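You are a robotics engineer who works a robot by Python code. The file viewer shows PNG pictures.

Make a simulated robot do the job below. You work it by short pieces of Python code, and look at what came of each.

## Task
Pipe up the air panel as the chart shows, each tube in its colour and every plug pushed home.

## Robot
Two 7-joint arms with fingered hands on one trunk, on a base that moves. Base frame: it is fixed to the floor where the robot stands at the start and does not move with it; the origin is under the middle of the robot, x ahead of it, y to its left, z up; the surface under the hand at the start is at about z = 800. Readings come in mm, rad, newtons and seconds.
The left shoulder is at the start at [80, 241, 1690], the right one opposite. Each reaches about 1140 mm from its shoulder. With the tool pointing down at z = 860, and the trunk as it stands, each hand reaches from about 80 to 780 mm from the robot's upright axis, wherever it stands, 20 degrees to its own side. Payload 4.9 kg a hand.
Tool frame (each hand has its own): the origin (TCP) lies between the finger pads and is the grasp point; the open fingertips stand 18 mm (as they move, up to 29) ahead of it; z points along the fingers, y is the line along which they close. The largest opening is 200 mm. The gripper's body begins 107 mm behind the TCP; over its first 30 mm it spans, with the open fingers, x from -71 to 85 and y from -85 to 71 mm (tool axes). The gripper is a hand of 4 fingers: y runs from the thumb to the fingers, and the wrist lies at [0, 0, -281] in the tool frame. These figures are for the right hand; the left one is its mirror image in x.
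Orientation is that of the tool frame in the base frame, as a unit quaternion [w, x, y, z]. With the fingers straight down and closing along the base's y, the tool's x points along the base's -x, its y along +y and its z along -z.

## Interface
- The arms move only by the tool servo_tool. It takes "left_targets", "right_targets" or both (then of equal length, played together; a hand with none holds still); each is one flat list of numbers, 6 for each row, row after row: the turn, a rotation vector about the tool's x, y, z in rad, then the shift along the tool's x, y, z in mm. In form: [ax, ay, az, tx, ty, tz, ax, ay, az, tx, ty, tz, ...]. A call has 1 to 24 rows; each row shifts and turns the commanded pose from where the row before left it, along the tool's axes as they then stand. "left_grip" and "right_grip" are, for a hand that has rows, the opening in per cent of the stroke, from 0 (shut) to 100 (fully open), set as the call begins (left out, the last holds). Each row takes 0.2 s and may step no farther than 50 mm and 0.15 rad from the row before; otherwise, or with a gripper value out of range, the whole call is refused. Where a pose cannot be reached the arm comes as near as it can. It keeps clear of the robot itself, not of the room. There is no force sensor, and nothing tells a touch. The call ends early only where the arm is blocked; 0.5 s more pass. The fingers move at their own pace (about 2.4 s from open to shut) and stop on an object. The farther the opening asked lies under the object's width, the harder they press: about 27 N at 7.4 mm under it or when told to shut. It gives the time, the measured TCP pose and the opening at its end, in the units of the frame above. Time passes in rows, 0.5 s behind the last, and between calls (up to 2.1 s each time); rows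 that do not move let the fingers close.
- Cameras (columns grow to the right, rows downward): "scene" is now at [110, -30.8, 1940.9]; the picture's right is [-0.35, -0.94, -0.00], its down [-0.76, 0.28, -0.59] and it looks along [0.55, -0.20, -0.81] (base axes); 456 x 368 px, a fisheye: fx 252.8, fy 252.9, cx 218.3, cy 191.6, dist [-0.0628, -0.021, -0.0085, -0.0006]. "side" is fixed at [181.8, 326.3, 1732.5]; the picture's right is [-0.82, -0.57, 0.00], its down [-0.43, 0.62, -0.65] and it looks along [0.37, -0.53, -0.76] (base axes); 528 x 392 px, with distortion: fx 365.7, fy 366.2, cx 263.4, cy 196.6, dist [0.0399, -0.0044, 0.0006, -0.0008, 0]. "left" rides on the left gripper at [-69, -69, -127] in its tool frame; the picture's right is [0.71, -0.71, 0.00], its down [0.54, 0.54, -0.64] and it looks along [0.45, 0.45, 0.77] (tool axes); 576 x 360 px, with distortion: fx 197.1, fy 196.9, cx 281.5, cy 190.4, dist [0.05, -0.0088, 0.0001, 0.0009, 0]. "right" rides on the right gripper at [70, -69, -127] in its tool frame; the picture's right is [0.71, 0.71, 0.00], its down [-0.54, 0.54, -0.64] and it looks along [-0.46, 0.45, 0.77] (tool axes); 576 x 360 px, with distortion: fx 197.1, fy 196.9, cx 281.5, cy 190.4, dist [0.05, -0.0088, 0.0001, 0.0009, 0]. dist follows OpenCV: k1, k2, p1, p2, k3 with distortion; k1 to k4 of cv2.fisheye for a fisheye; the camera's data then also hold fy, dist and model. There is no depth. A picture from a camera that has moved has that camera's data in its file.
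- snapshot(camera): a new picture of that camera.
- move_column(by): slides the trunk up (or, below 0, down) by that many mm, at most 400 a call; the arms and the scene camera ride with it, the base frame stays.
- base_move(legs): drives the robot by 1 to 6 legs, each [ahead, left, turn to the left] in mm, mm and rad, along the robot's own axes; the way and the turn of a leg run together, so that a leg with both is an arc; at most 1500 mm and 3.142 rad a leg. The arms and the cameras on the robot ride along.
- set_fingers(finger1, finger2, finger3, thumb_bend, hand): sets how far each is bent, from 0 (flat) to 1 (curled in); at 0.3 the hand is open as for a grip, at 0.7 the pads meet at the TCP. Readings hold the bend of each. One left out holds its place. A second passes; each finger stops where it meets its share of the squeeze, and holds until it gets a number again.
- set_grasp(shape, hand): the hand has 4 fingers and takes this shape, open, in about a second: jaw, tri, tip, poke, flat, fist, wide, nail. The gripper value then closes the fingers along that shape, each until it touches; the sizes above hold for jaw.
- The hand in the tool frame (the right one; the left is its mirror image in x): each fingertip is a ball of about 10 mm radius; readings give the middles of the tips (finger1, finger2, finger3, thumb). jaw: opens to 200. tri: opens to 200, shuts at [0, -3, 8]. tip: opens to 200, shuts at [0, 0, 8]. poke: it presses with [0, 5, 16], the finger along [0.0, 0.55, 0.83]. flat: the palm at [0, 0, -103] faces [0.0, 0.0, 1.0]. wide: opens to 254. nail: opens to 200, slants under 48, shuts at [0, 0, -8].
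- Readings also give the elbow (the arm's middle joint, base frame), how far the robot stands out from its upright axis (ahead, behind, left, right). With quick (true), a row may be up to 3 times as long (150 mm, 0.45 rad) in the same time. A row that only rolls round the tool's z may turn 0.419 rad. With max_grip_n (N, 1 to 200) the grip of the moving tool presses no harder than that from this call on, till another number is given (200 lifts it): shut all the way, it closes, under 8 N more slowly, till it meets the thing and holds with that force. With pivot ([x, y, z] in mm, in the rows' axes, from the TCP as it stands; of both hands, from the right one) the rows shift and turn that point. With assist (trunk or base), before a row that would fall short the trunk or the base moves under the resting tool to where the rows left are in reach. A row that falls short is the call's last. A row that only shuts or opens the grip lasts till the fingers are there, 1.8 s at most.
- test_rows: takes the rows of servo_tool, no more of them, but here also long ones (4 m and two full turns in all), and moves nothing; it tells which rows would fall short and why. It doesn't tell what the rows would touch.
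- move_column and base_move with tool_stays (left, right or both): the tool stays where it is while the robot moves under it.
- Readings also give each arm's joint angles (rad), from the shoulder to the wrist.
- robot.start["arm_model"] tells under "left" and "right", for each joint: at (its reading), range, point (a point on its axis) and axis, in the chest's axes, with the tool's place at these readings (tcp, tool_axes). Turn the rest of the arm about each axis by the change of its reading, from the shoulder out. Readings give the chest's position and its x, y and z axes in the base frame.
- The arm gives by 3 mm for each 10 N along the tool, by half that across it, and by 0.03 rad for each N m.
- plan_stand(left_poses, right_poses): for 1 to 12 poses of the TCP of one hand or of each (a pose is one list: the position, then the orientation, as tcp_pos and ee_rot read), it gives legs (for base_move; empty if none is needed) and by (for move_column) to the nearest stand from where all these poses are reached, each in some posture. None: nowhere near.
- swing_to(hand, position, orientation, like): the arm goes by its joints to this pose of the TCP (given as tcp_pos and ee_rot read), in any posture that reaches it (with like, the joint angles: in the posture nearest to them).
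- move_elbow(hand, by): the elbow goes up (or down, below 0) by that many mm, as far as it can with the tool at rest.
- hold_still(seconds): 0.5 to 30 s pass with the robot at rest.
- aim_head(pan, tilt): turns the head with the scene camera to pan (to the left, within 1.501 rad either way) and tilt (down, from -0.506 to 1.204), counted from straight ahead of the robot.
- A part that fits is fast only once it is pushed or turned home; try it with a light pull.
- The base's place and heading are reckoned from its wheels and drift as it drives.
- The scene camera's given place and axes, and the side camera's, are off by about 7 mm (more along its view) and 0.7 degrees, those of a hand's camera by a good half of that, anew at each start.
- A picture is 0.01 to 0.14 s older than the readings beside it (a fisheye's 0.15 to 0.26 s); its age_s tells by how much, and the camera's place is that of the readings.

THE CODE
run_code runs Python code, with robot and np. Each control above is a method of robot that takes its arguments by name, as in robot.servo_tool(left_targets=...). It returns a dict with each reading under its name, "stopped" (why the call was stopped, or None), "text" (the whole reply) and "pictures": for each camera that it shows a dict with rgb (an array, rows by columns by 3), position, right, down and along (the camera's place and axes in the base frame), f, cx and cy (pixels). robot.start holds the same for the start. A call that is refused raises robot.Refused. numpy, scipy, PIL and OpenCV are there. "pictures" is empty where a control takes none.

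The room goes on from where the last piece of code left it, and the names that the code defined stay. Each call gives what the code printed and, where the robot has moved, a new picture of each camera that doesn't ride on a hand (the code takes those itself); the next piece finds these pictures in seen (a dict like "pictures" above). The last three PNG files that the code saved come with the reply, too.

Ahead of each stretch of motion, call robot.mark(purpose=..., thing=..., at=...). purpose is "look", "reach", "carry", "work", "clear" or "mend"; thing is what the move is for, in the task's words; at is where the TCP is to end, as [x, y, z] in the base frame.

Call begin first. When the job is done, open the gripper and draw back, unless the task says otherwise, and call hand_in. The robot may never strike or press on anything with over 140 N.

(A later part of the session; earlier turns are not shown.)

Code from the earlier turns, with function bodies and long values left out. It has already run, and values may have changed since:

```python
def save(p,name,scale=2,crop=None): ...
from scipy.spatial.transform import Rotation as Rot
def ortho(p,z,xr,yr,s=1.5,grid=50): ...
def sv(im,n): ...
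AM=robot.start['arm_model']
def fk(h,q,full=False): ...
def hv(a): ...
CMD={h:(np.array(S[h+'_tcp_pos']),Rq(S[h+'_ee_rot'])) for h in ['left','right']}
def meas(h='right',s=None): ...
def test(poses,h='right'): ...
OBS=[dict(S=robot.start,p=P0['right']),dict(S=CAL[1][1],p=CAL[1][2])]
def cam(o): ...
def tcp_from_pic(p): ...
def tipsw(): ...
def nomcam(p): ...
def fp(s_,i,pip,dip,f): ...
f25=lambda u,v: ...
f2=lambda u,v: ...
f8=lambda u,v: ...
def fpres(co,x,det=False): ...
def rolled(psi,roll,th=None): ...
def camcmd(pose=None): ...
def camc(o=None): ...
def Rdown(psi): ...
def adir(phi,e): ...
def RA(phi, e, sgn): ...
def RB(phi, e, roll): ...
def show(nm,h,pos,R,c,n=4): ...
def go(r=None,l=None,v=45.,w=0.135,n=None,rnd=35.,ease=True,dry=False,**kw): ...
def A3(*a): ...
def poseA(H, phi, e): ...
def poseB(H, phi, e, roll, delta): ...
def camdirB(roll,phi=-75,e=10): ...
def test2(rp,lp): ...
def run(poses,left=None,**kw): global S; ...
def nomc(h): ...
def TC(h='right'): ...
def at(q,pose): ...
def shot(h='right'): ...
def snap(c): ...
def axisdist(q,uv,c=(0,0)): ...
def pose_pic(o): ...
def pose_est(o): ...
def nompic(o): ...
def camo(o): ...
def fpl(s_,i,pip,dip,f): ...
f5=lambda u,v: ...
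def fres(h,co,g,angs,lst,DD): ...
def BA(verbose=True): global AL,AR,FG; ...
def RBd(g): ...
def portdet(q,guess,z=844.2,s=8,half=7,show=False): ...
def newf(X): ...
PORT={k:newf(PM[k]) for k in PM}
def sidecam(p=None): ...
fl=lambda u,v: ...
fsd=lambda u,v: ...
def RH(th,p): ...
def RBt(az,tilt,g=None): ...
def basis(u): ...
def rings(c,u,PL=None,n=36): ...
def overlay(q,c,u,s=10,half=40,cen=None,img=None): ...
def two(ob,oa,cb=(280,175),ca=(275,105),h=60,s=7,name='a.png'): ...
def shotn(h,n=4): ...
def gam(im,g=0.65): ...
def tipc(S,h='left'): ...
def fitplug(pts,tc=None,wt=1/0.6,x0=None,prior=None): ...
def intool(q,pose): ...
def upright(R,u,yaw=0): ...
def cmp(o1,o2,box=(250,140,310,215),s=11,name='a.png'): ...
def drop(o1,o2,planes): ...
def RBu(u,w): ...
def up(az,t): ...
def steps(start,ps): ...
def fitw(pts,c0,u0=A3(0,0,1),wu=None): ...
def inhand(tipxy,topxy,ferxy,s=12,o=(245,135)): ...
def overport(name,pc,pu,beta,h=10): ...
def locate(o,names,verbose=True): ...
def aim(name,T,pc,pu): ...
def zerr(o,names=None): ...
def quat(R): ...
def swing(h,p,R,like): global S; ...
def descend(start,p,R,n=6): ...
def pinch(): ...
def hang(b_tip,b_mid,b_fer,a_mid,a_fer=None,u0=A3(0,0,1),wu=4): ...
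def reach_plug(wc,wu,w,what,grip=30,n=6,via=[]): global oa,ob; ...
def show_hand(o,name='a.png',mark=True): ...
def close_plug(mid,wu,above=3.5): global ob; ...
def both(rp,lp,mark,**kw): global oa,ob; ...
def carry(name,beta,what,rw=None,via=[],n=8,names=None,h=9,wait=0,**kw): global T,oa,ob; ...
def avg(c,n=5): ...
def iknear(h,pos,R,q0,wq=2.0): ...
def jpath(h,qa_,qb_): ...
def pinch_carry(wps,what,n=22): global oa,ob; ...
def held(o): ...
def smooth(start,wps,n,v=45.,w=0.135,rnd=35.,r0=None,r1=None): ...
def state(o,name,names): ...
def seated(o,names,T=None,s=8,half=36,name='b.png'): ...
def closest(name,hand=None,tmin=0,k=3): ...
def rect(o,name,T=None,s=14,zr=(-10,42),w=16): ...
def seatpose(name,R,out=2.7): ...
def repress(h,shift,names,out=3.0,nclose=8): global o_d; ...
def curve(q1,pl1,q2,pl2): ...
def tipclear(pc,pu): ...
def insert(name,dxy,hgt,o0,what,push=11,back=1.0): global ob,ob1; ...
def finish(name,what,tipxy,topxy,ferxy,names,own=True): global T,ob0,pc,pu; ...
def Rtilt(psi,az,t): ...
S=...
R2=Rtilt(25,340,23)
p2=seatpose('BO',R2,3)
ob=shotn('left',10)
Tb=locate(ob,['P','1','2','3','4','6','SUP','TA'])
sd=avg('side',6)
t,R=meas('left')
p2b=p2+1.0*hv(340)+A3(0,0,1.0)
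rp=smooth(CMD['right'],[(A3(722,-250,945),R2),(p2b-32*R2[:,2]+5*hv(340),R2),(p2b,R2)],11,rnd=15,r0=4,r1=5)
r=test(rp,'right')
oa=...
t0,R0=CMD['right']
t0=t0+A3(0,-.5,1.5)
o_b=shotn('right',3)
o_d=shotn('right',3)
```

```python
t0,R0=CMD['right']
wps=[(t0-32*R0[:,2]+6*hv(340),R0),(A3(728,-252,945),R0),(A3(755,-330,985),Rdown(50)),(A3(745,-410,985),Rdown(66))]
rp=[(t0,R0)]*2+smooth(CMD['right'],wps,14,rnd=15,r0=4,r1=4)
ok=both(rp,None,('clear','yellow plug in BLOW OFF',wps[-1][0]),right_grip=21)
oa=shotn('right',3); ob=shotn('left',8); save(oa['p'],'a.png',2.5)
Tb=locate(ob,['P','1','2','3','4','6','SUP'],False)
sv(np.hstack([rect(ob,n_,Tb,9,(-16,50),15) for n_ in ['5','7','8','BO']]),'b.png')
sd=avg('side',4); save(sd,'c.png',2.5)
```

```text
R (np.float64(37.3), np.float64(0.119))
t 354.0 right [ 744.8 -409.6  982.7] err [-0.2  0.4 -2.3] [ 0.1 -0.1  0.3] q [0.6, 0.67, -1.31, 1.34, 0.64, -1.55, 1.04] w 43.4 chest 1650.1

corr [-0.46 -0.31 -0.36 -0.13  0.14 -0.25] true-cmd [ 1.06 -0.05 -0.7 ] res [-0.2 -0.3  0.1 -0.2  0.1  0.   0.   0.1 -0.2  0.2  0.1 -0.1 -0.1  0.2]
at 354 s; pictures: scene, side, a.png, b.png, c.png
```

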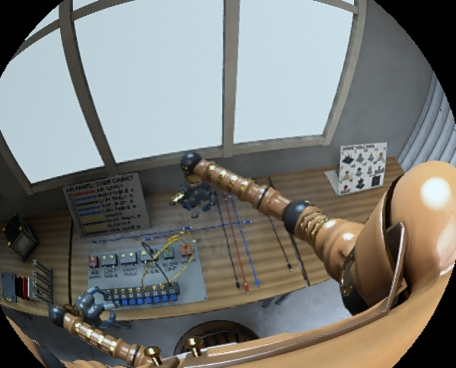

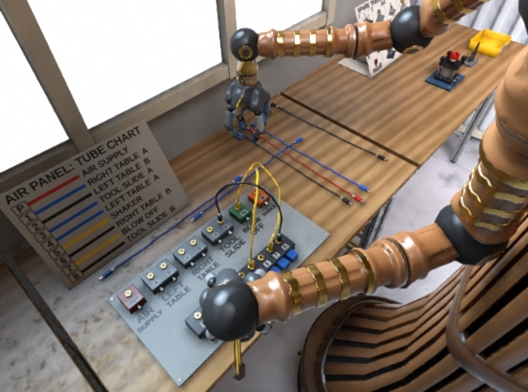

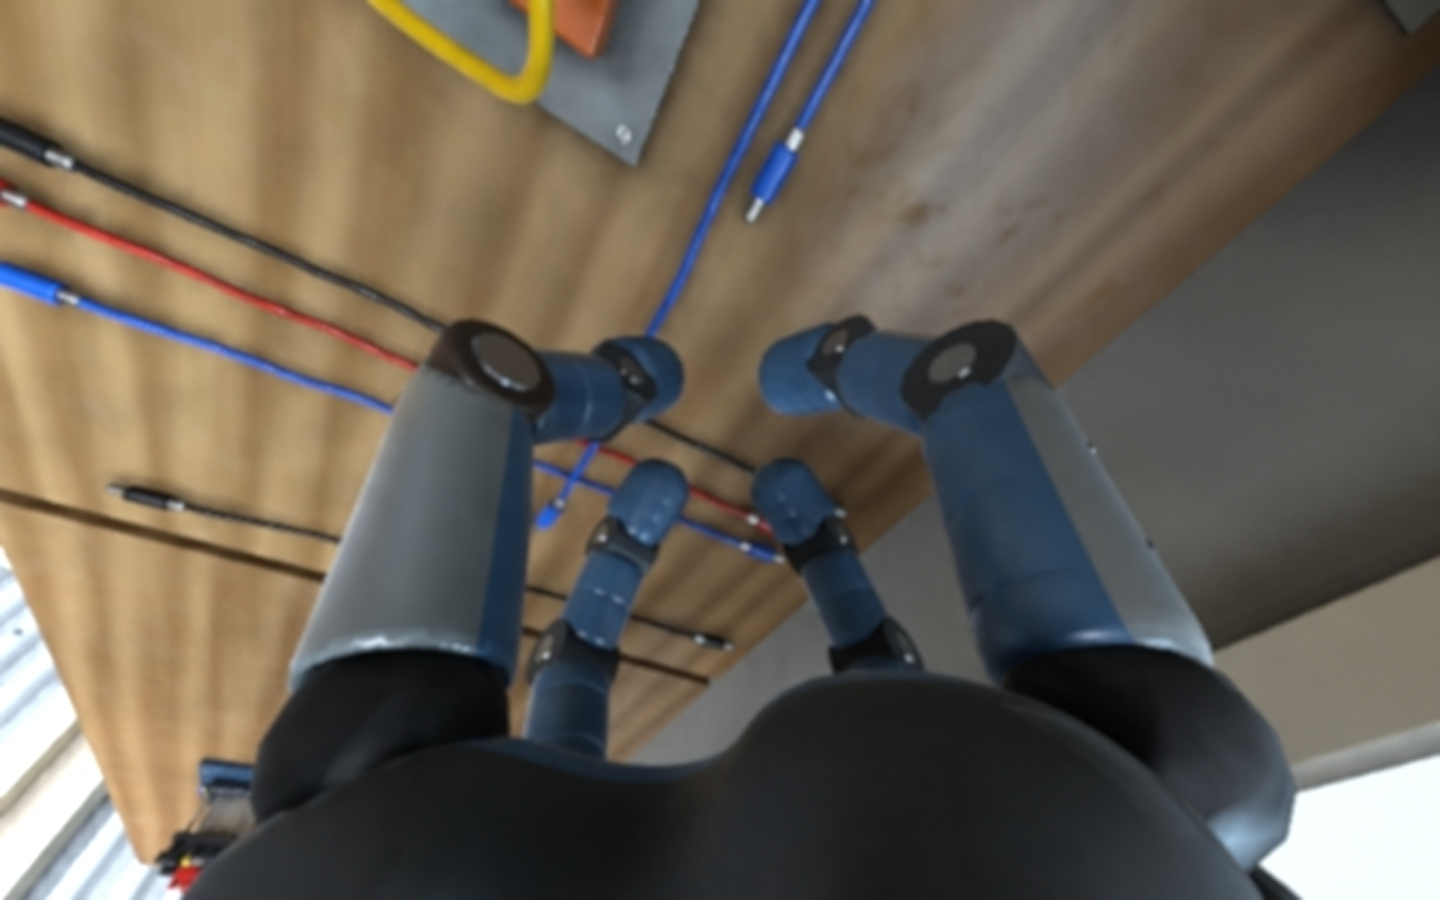

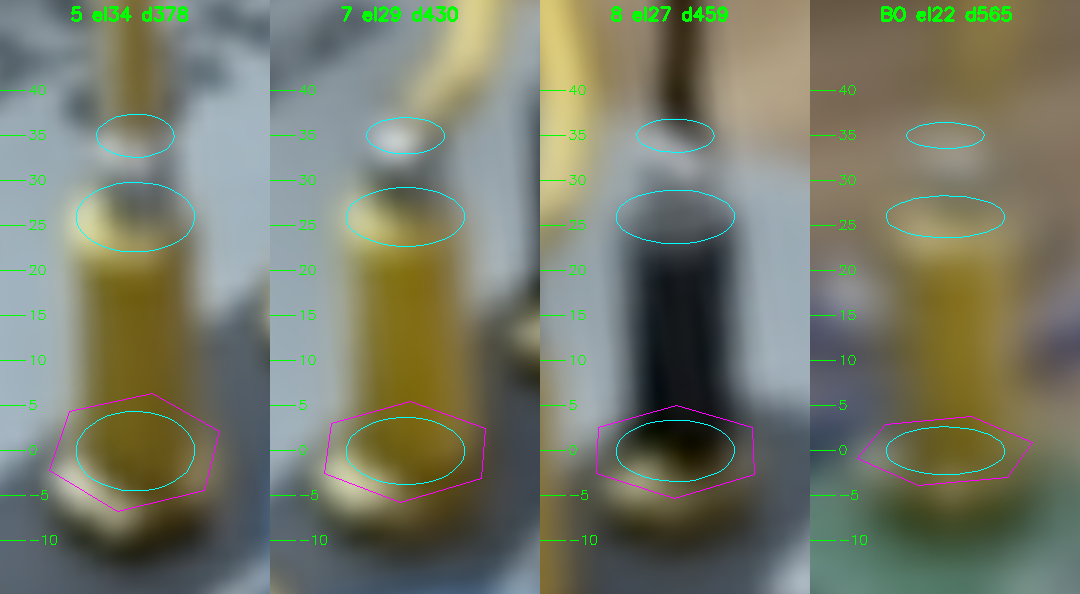

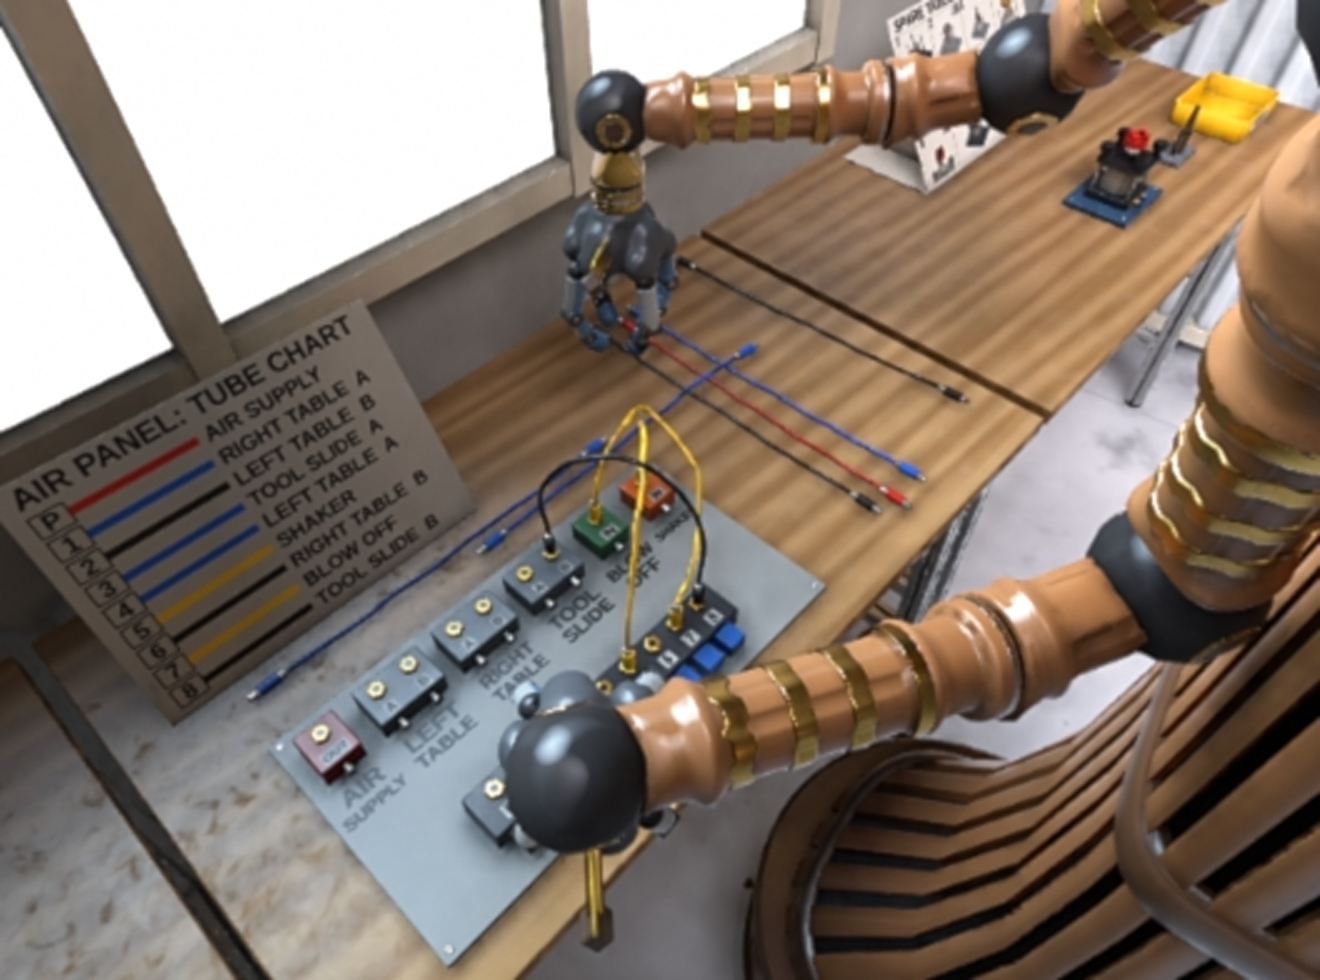

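```python
qa=camo(oa); qs=sidecam(sd)
curve(qa,[(540,10),(540,50),(520,90),(470,65),(420,32),(380,3)],qs,[(597,490),(603,455),(618,428),(640,408),(660,418),(680,442),(697,468),(697,520),(692,570),(678,605)])
im=ortho(qa,804.5,(640,820),(-680,-300),3,20); sv(im,'a.png')
print(qa['position'])
```

```text
(540, 10) [ 589. -340.  622.] 0.1
(540, 50) [ 594. -361.  629.] 0.0
(520, 90) [ 601. -379.  701.] 0.0
(470, 65) [ 643. -346.  929.] 0.1
(420, 32) [ 626. -345.  918.] 0.0
(380, 3) [ 611. -344.  908.] 0.0
[ 703.19226844 -319.78136452 1115.17012584]
at 354 s; pictures: a.png
```

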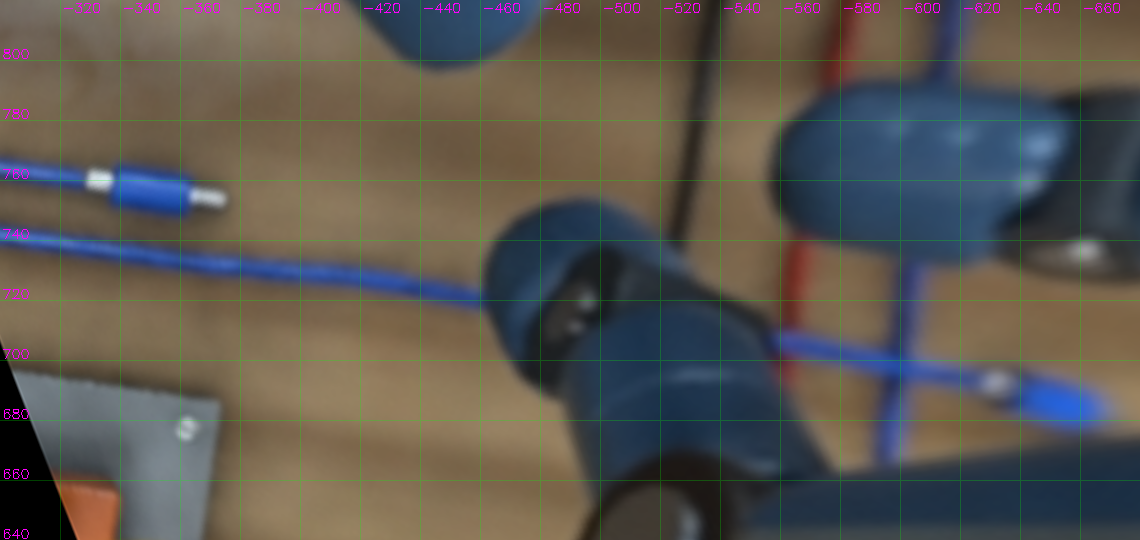

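```python
print(AM['left']['range'],AM['right']['range'])
ql=np.array(S['left_joint angles']); print(ql)
ch=np.array(S['chest position'])
for nm,p,b in [('3',PORT['3']+A3(0,0,60),125),('3',PORT['3']+A3(0,0,25),125),('3',PORT['3']+A3(0,0,25),150),('3',PORT['3']+A3(0,0,25),171),('c2',A3(670,0,900),72),('c2',A3(670,0,900),90),('TA',PORT['TA']+A3(0,0,25),81),('TA',PORT['TA']+A3(0,0,25),100)]:
    R=RBu(A3(0,0,1),up(b,29)); q,e=iknear('left',p,R,ql); print(nm,b,q.round(2),round(e,1),(fk('left',q,True)[2][3]+ch).round(0))
print(RH(190,-30).round(2),Rdown(190).round(2))
for o in OBS[-60:]:
    if o['h']=='left': print(o['S']['time'],np.round(o['S']['left_tcp_pos']),np.round(o['S']['left_joint angles'],2))
```

```text
[[-1.8675, 1.8675], [-1.15192, 2.16421], [-2.56563, 2.56563], [0.03491, 2.56563], [-2.86234, 2.86234], [-2.00713, 2.00713], [-3.00197, 3.00197]] [[-1.8675, 1.8675], [-1.15192, 2.16421], [-2.56563, 2.56563], [0.03491, 2.56563], [-2.86234, 2.86234], [-2.00713, 2.00713], [-3.00197, 3.00197]]
[ 1.257 -0.422 -0.34   2.089  0.335 -1.806 -2.548]
3 125 [ 1.22 -0.36 -0.55  1.81  0.32 -1.54 -2.45] 0.0 [ 111. -145. 1219.]
3 125 [ 1.22 -0.34 -0.55  1.71  0.33 -1.47 -2.48] 0.0 [ 114. -138. 1217.]
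3 150 [ 1.38 -0.53 -0.56  1.79  0.24 -1.26 -2.27] 0.0 [ 118. -218. 1247.]
3 171 [ 1.56 -0.71 -0.57  1.83  0.14 -1.06 -2.14] 0.0 [ 153. -287. 1288.]
c2 72 [ 0.58  0.39 -0.52  1.06  0.65 -1.64 -2.82] 0.1 [ 315.   72. 1251.]
c2 90 [ 0.67  0.28 -0.53  1.21  0.64 -1.56 -2.56] 0.0 [ 271.   61. 1231.]
TA 81 [ 0.46  0.32 -0.56  1.09  0.68 -1.45 -2.55] 0.1 [ 300.   35. 1237.]
TA 100 [ 0.57  0.2  -0.62  1.25  0.63 -1.34 -2.27] 0.0 [ 249.   25. 1219.]
[[-0.85 -0.17  0.49]
 [-0.15  0.98  0.09]
 [-0.5   0.   -0.87]] [[-0.98 -0.17  0.  ]
 [-0.17  0.98  0.  ]
 [ 0.    0.   -1.  ]]
256.4 [ 668. -150.  870.] [ 0.64  0.39 -1.09  1.22  0.64 -1.4  -2.2 ]
257.1 [ 669. -148.  874.] [ 0.64  0.39 -1.09  1.24  0.63 -1.4  -2.2 ]
257.7 [ 669. -150.  871.] [ 0.63  0.39 -1.09  1.22  0.64 -1.39 -2.2 ]
258.4 [ 670. -150.  866.] [ 0.63  0.39 -1.08  1.2   0.64 -1.38 -2.21]
258.9 [ 668. -150.  864.] [ 0.62  0.4  -1.08  1.19  0.65 -1.37 -2.21]
259.5 [ 669. -150.  865.] [ 0.62  0.4  -1.08  1.18  0.65 -1.37 -2.22]
260.7 [ 669. -149.  865.] [ 0.63  0.39 -1.08  1.2   0.64 -1.38 -2.21]
261.1 [ 669. -149.  866.] [ 0.63  0.39 -1.08  1.21  0.64 -1.39 -2.21]
261.6 [ 670. -149.  870.] [ 0.63  0.39 -1.08  1.22  0.64 -1.39 -2.21]
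263.0 [ 668. -149.  866.] [ 0.63  0.39 -1.08  1.2   0.64 -1.39 -2.21]
266.6 [677. -86. 939.] [ 0.79  0.4  -1.09  1.39  0.64 -1.58 -2.25]
269.5 [500. -79. 871.] [ 1.19 -0.3  -0.82  1.7   0.05 -1.62 -2.8 ]
272.6 [501. -77. 870.] [ 1.19 -0.3  -0.82  1.7   0.04 -1.61 -2.8 ]
273.9 [502. -78. 867.] [ 1.18 -0.3  -0.82  1.68  0.05 -1.6  -2.8 ]
274.6 [503. -77. 868.] [ 1.18 -0.3  -0.82  1.69  0.05 -1.61 -2.79]
280.7 [ 486. -156.  871.] [ 1.48 -0.86 -0.7   1.84 -0.24 -1.09 -2.19]
286.1 [ 488. -155.  873.] [ 1.48 -0.86 -0.7   1.84 -0.24 -1.1  -2.19]
289.1 [ 488. -154.  868.] [ 1.48 -0.86 -0.7   1.83 -0.24 -1.1  -2.19]
293.8 [ 476. -235.  985.] [ 1.33 -0.94 -0.71  2.09 -0.05 -1.38 -2.3 ]
295.4 [ 504. -282.  903.] [ 1.44 -0.91 -0.75  1.81 -0.09 -1.22 -2.21]
298.1 [ 502. -283.  904.] [ 1.44 -0.91 -0.75  1.82 -0.09 -1.22 -2.21]
298.1 [ 502. -283.  904.] [ 1.44 -0.91 -0.75  1.82 -0.09 -1.22 -2.21]
300.0 [ 502. -280.  911.] [ 1.44 -0.92 -0.75  1.84 -0.09 -1.23 -2.21]
302.6 [ 503. -279.  911.] [ 1.44 -0.92 -0.75  1.83 -0.09 -1.23 -2.21]
307.4 [ 485. -192.  886.] [ 1.39 -0.92 -0.76  1.83 -0.48 -0.97 -1.6 ]
307.4 [ 485. -192.  886.] [ 1.39 -0.92 -0.76  1.83 -0.48 -0.97 -1.6 ]
308.6 [ 485. -193.  875.] [ 1.39 -0.91 -0.76  1.8  -0.48 -0.96 -1.59]
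310.5 [ 484. -191.  868.] [ 1.39 -0.9  -0.75  1.78 -0.47 -0.95 -1.59]
313.2 [ 411. -141.  925.] [ 1.37 -1.04 -0.57  2.07 -0.32 -1.02 -1.87]
313.2 [ 411. -141.  925.] [ 1.37 -1.04 -0.57  2.07 -0.32 -1.02 -1.87]
317.2 [ 411. -141.  925.] [ 1.37 -1.04 -0.57  2.07 -0.32 -1.02 -1.87]
336.8 [425.  70. 982.] [ 1.26 -0.42 -0.34  2.09  0.34 -1.81 -2.55]
341.7 [423.  68. 983.] [ 1.26 -0.42 -0.34  2.09  0.34 -1.81 -2.55]
354.0 [425.  68. 983.] [ 1.26 -0.42 -0.34  2.09  0.34 -1.81 -2.55]
354.0 [425.  68. 983.] [ 1.26 -0.42 -0.34  2.09  0.34 -1.81 -2.55]
at 354 s; pictures: none, as the robot has not moved
```

```python
pp=A3(724.5,-436,803); Rp=Rdown(94)
rp=smooth(CMD['right'],[(A3(728,-440,935),Rdown(88)),(pp+A3(0,0,55),Rp)],11,rnd=15,r0=5,r1=5)
robot.mark(purpose='reach',thing='blue tube for 3 - TOOL SLIDE A',at=pp.tolist())
S=robot.set_grasp(shape='nail',hand='right')
ok=both(rp,None,('reach','blue tube for 3 - TOOL SLIDE A',pp),right_grip=8)
print(S['right_fingertips'])
sv(ortho(camo(oa),804.5,(680,780),(-520,-360),7,10),'b.png'); sd=avg('side',3); save(sd,'c.png',5,(180,60,340,240))
```

```text
R (np.float64(26.8), np.float64(0.103))
t 357.7 right [ 725.3 -435.6  858.6] err [0.8 0.4 0.6] [-0.2  0.2 -0. ] q [0.58, 0.65, -1.43, 1.07, 0.67, -1.26, 0.5] w 42.2 chest 1649.7
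[[145.7, 0.2, -12.4], [-0.6, 22.3, -6.7], [-142.6, -0.2, -9.6], [0.5, -32.2, -6.5]]
at 358 s; pictures: scene, side, a.png, b.png, c.png
```

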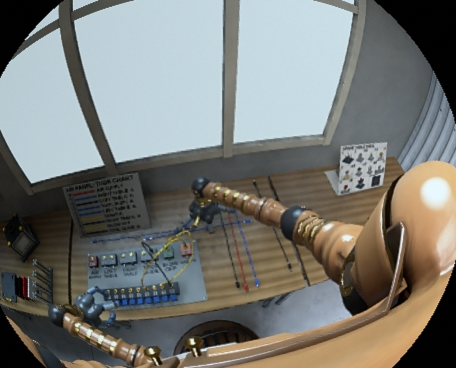

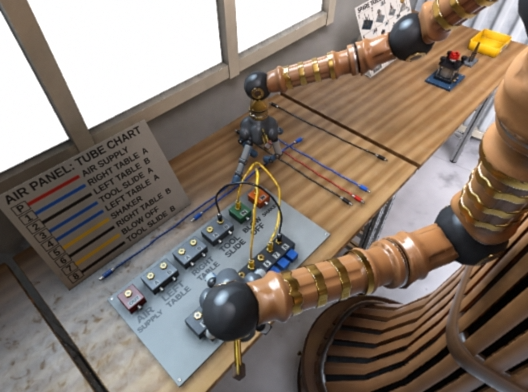

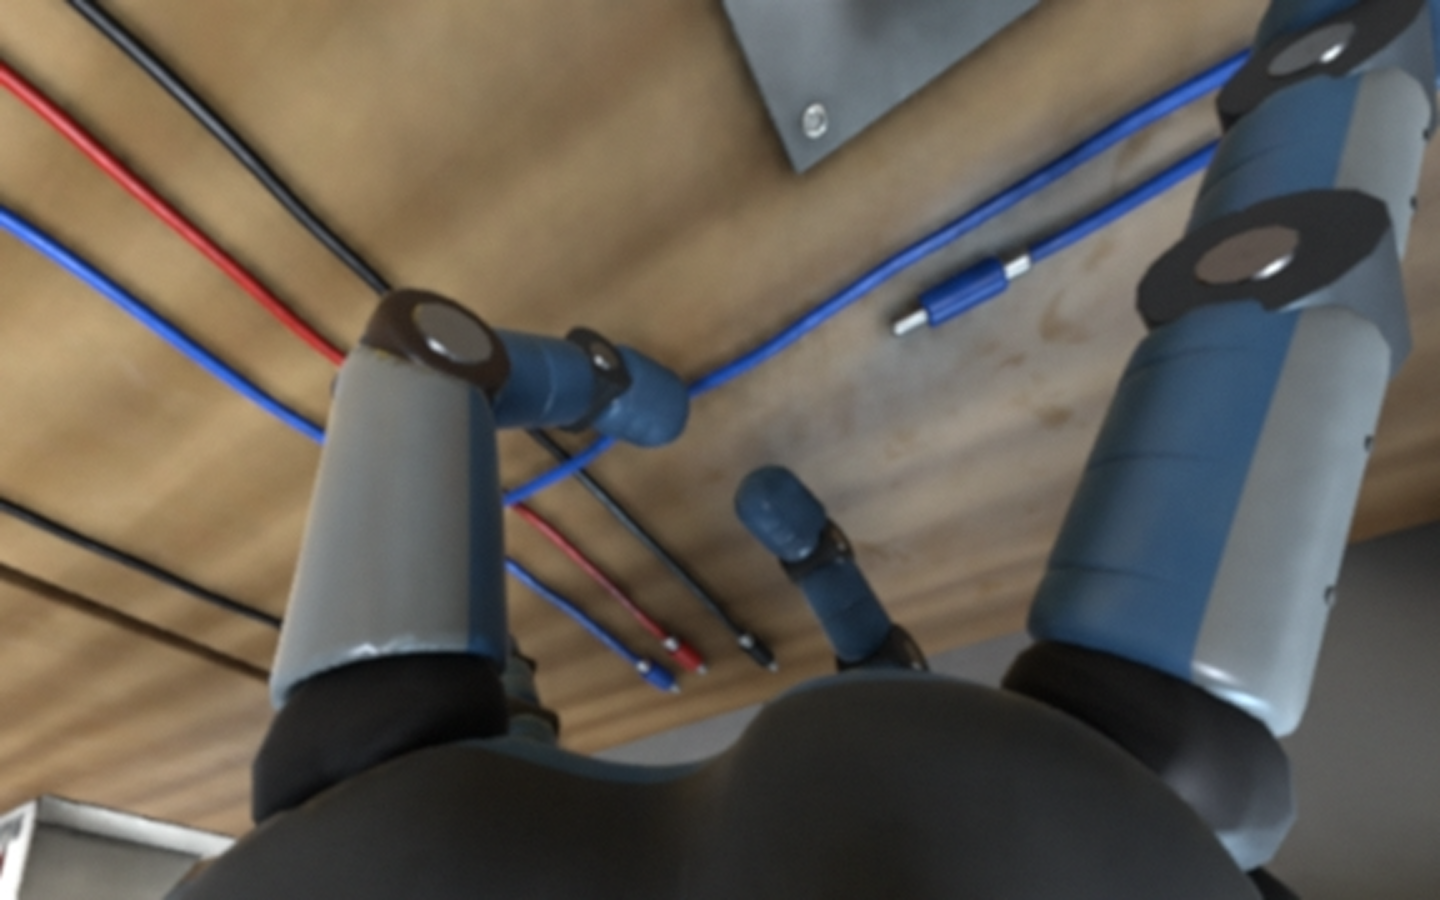

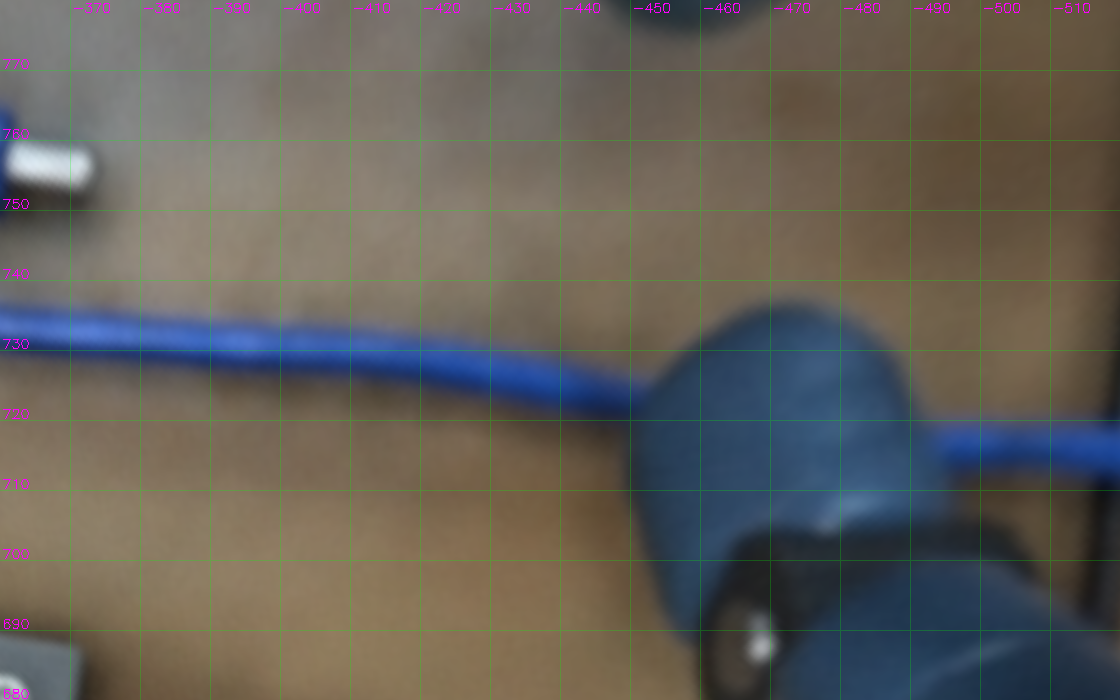

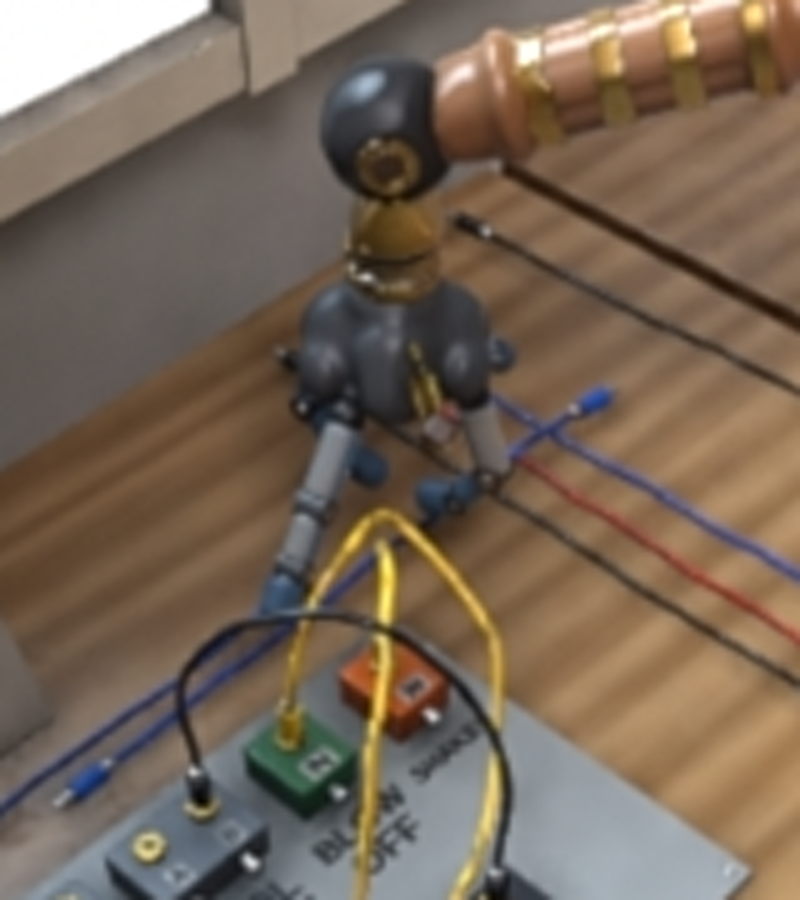

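```python
pp=A3(723.3,-442,802.7); Rp=Rdown(91)
robot.mark(purpose='reach',thing='blue tube for 3 - TOOL SLIDE A',at=pp.tolist())
run(descend(CMD['right'],pp,Rp,7),None); print(S['right_fingertips'])
o0=shot('right')
pinch_carry([(A3(590,0,1180),None)],'blue tube for 3 - TOOL SLIDE A')
save(o0['p'],'b.png',5,(190,100,390,260)); save(oa['p'],'a.png',2.5); sd=avg('side',2); save(sd,'c.png',5,(180,60,340,240))
```

```text
t 360.1 right [ 724.1 -442.4  802.6] err [ 0.8 -0.4 -0.1] [-0.2  0.2  0.3] q [0.46, 0.64, -1.38, 0.85, 0.72, -1.11, 0.48] w 16.2 chest 1650.2
[[145.7, 0.2, -12.4], [0.2, 18.5, -7.9], [-142.3, -0.1, -9.8], [0.5, -18.5, -8.2]]
t 361.6 right [ 723.6 -441.7  802.1] err [ 0.3  0.3 -0.6] [-0.1  0.1  0.1] q [0.47, 0.64, -1.39, 0.85, 0.71, -1.11, 0.49] w 0.0 chest 1650.2
[[136.8, -0.1, -6.0], [-0.1, 9.8, -6.9], [-136.1, -0.3, -6.0], [0.4, -8.8, -6.8]]
t 363.4 right [ 723.3 -442.2  873. ] err [ 0.  -0.2  0.3] [-0.2  0.1  0.5] q [0.63, 0.65, -1.44, 1.13, 0.67, -1.3, 0.55] w 0.0 chest 1649.4
at 364 s; pictures: scene, side, b.png, a.png, c.png
```

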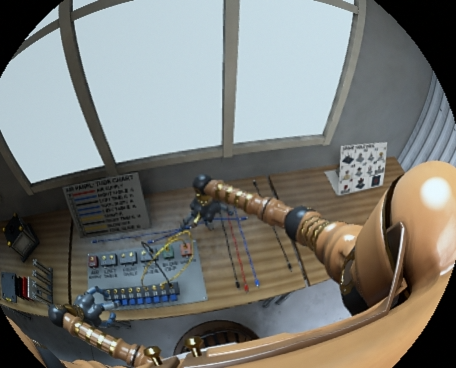

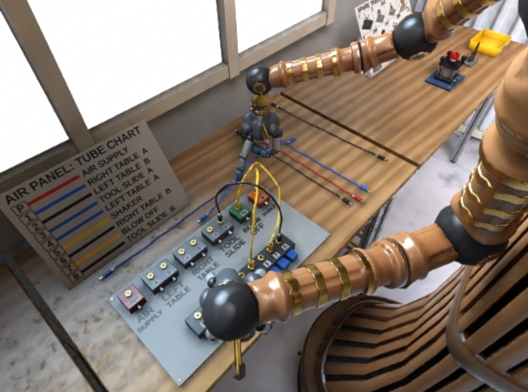

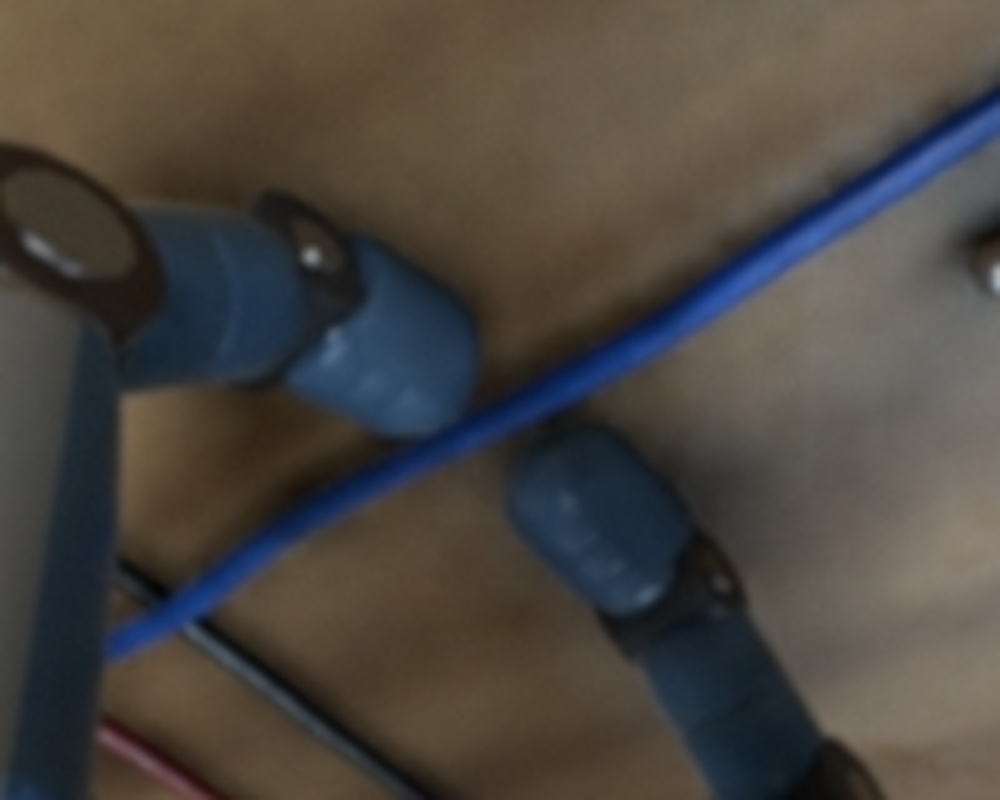

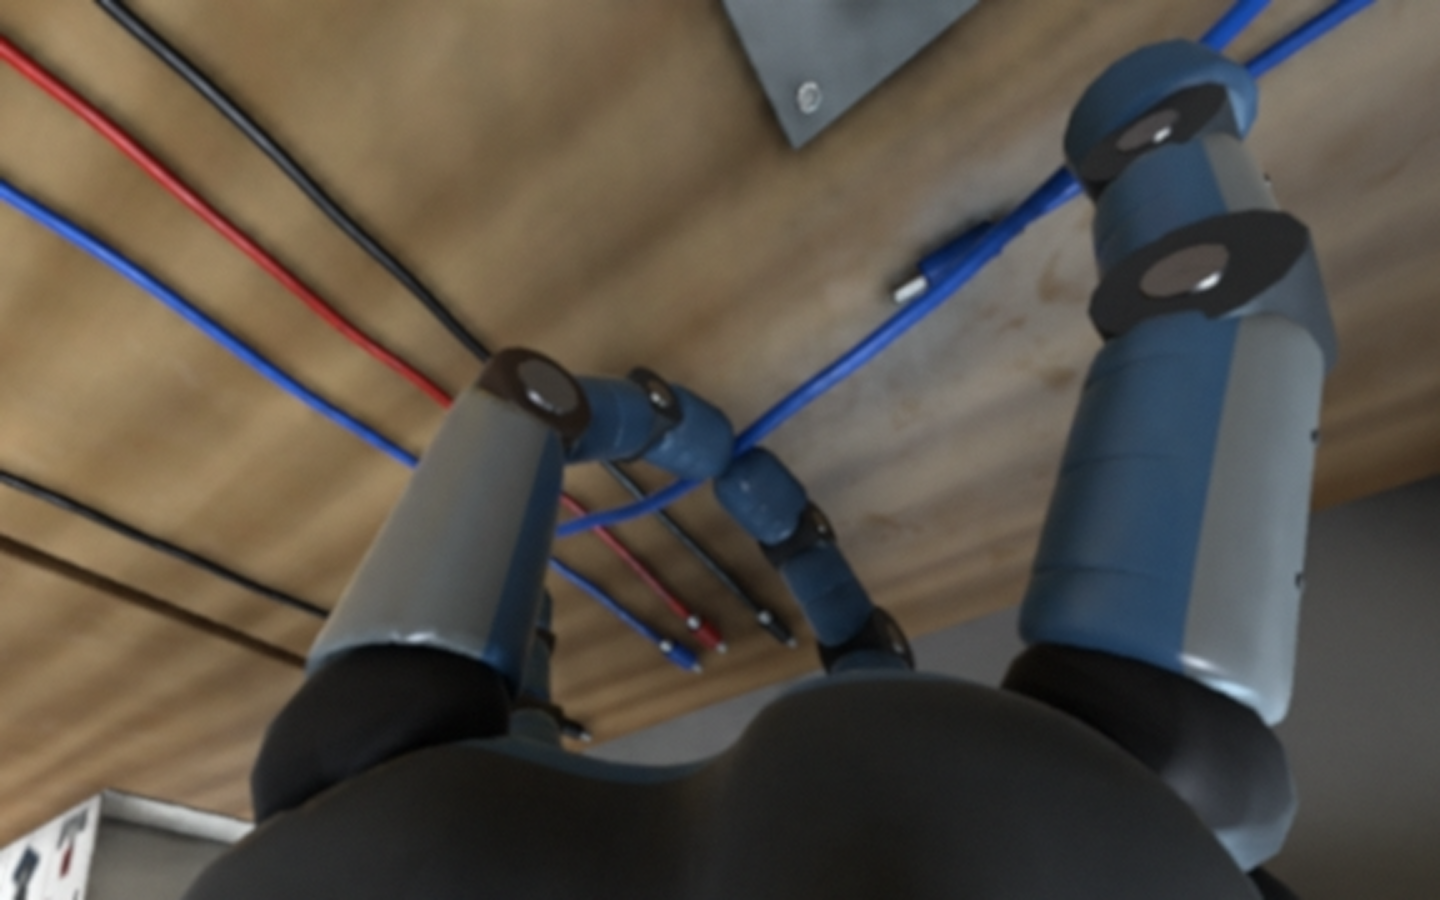

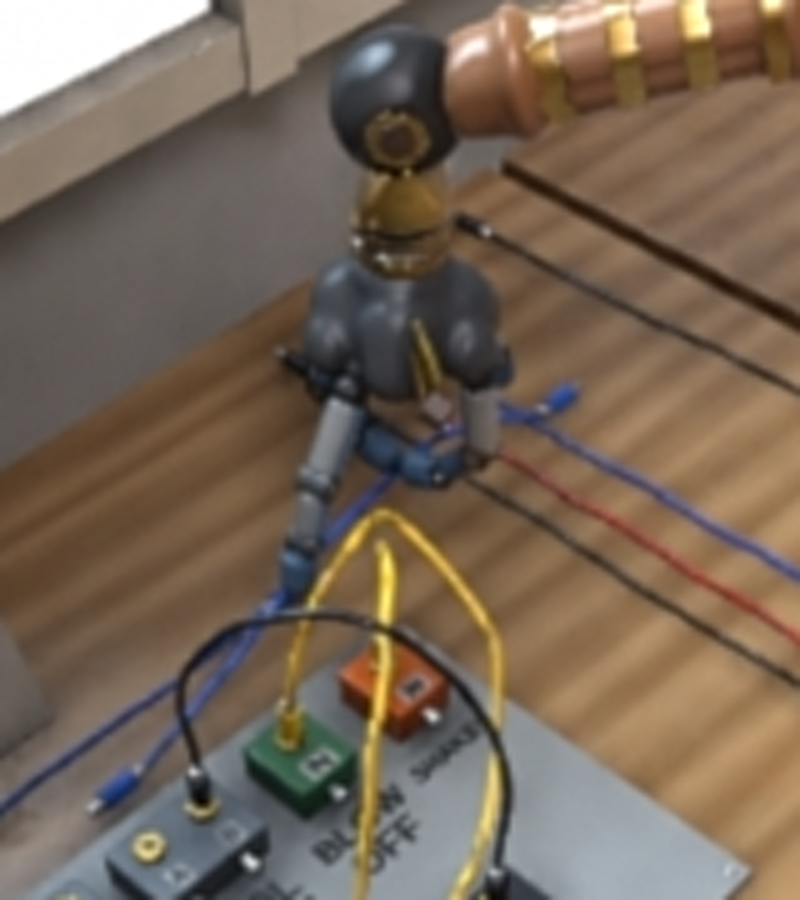

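```python
wps=[(A3(716,-498,975),RH(92,-3)),(A3(692,-528,1085),RH(110,-12)),(A3(605,-500,1185),RH(158,-24)),(A3(515,-385,1280),RH(190,-30))]
rp=smooth(CMD['right'],wps,23,r0=4,r1=6)
ok=both(rp,None,('carry','blue tube for 3 - TOOL SLIDE A',A3(579,11,1200)))
sd=avg('side',1); save(sd,'c.png',2.5)
```

```text
R (np.float64(39.1), np.float64(0.118))
right hand would fall short: row 19, 20, 21, 23 (row 19: joint 4 at its end (1 is at the shoulder); short by 14.0 mm and 0.052 rad; the last pose is in reach with the trunk moved by 100.0 mm; with assist the robot looks for a place from which the rows are in reach)
right fingertips at the last pose, as now bent (base frame): [[413.0, -403.0, 1216.0], [510.0, -376.0, 1285.0], [620.0, -366.0, 1336.0], [513.0, -394.0, 1285.0]]
at 364 s; pictures: scene, side, c.png
```

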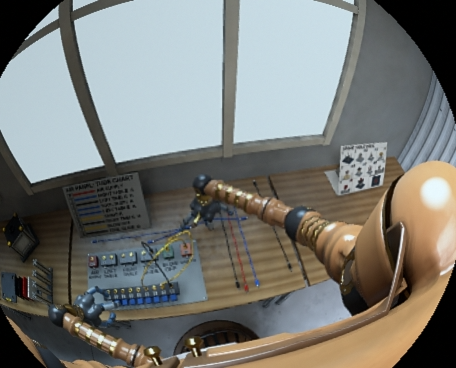

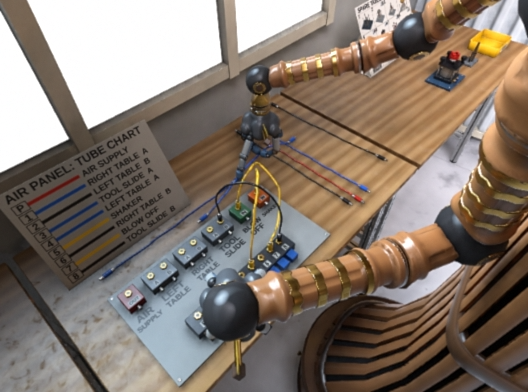

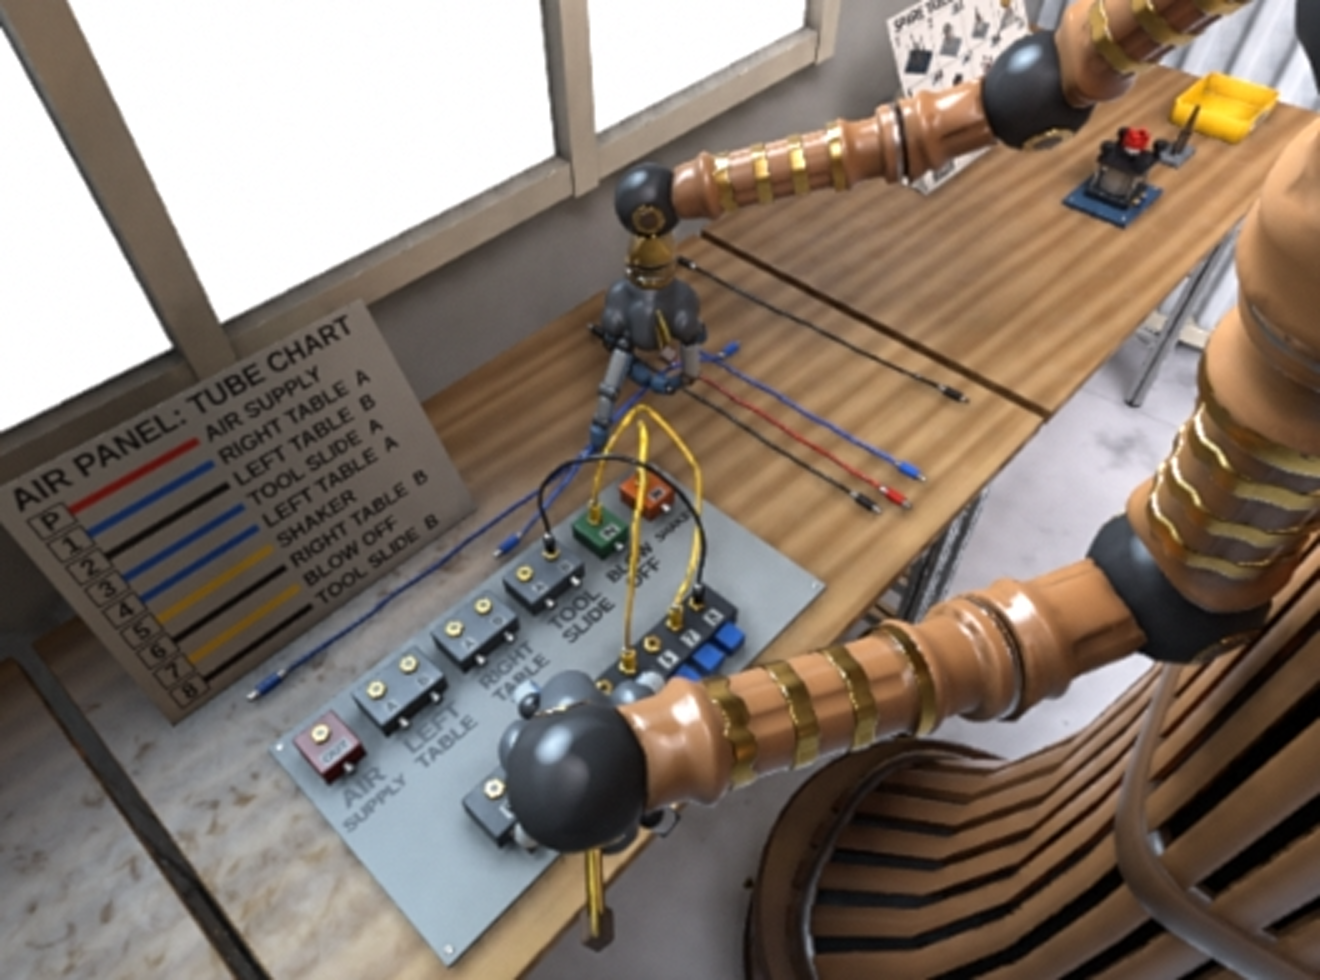

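```python
w1=[(A3(716,-498,975),RH(92,-3)),(A3(692,-528,1085),RH(110,-12)),(A3(620,-490,1175),RH(158,-24)),(A3(555,-375,1235),RH(190,-30))]
w2=[(A3(512,-245,1285),RH(190,-30)),(A3(508,-120,1290),RH(190,-30)),(A3(545,0,1250),RH(190,-30)),(A3(575,10,1205),RH(190,-30))]
rp1=smooth(CMD['right'],w1,23,r0=4,r1=5); rp2=smooth(rp1[-1],w2,20,r0=4,r1=9)
print(steps(CMD['right'],rp1),steps(rp1[-1],rp2)); r=test(rp1+rp2)
```

```text
(np.float64(38.1), np.float64(0.115)) (np.float64(33.8), np.float64(0.0))
every row is in reach
right fingertips at the last pose, as now bent (base frame): [[472.0, -8.0, 1140.0], [569.0, 20.0, 1210.0], [679.0, 29.0, 1261.0], [572.0, 1.0, 1210.0]]
at 364 s; pictures: scene, side
```

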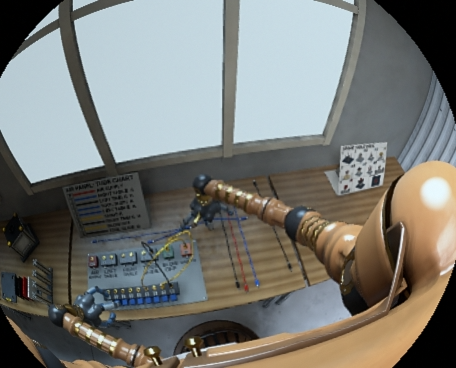

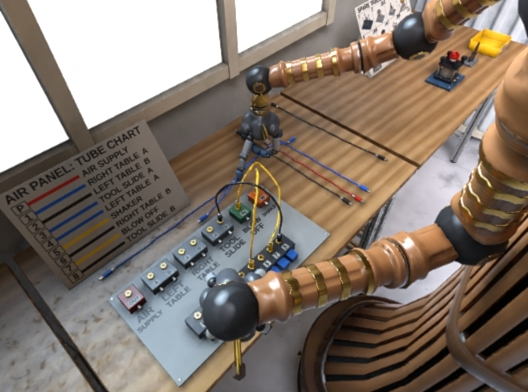

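```python
ok=both(rp1,None,('carry','blue tube for 3 - TOOL SLIDE A',A3(575,10,1205)))
sd=avg('side',1); save(sd,'c.png',2.5)
```

```text
R (np.float64(38.1), np.float64(0.115))
t 369.5 right [ 554.9 -373.6 1233. ] err [-0.1  1.4 -2. ] [-0.2 -0.2  0.2] q [0.96, 1.16, -1.98, 2.51, 0.48, -1.61, -0.17] w 0.0 chest 1648.1
at 372 s; pictures: scene, side, a.png, b.png, c.png
```

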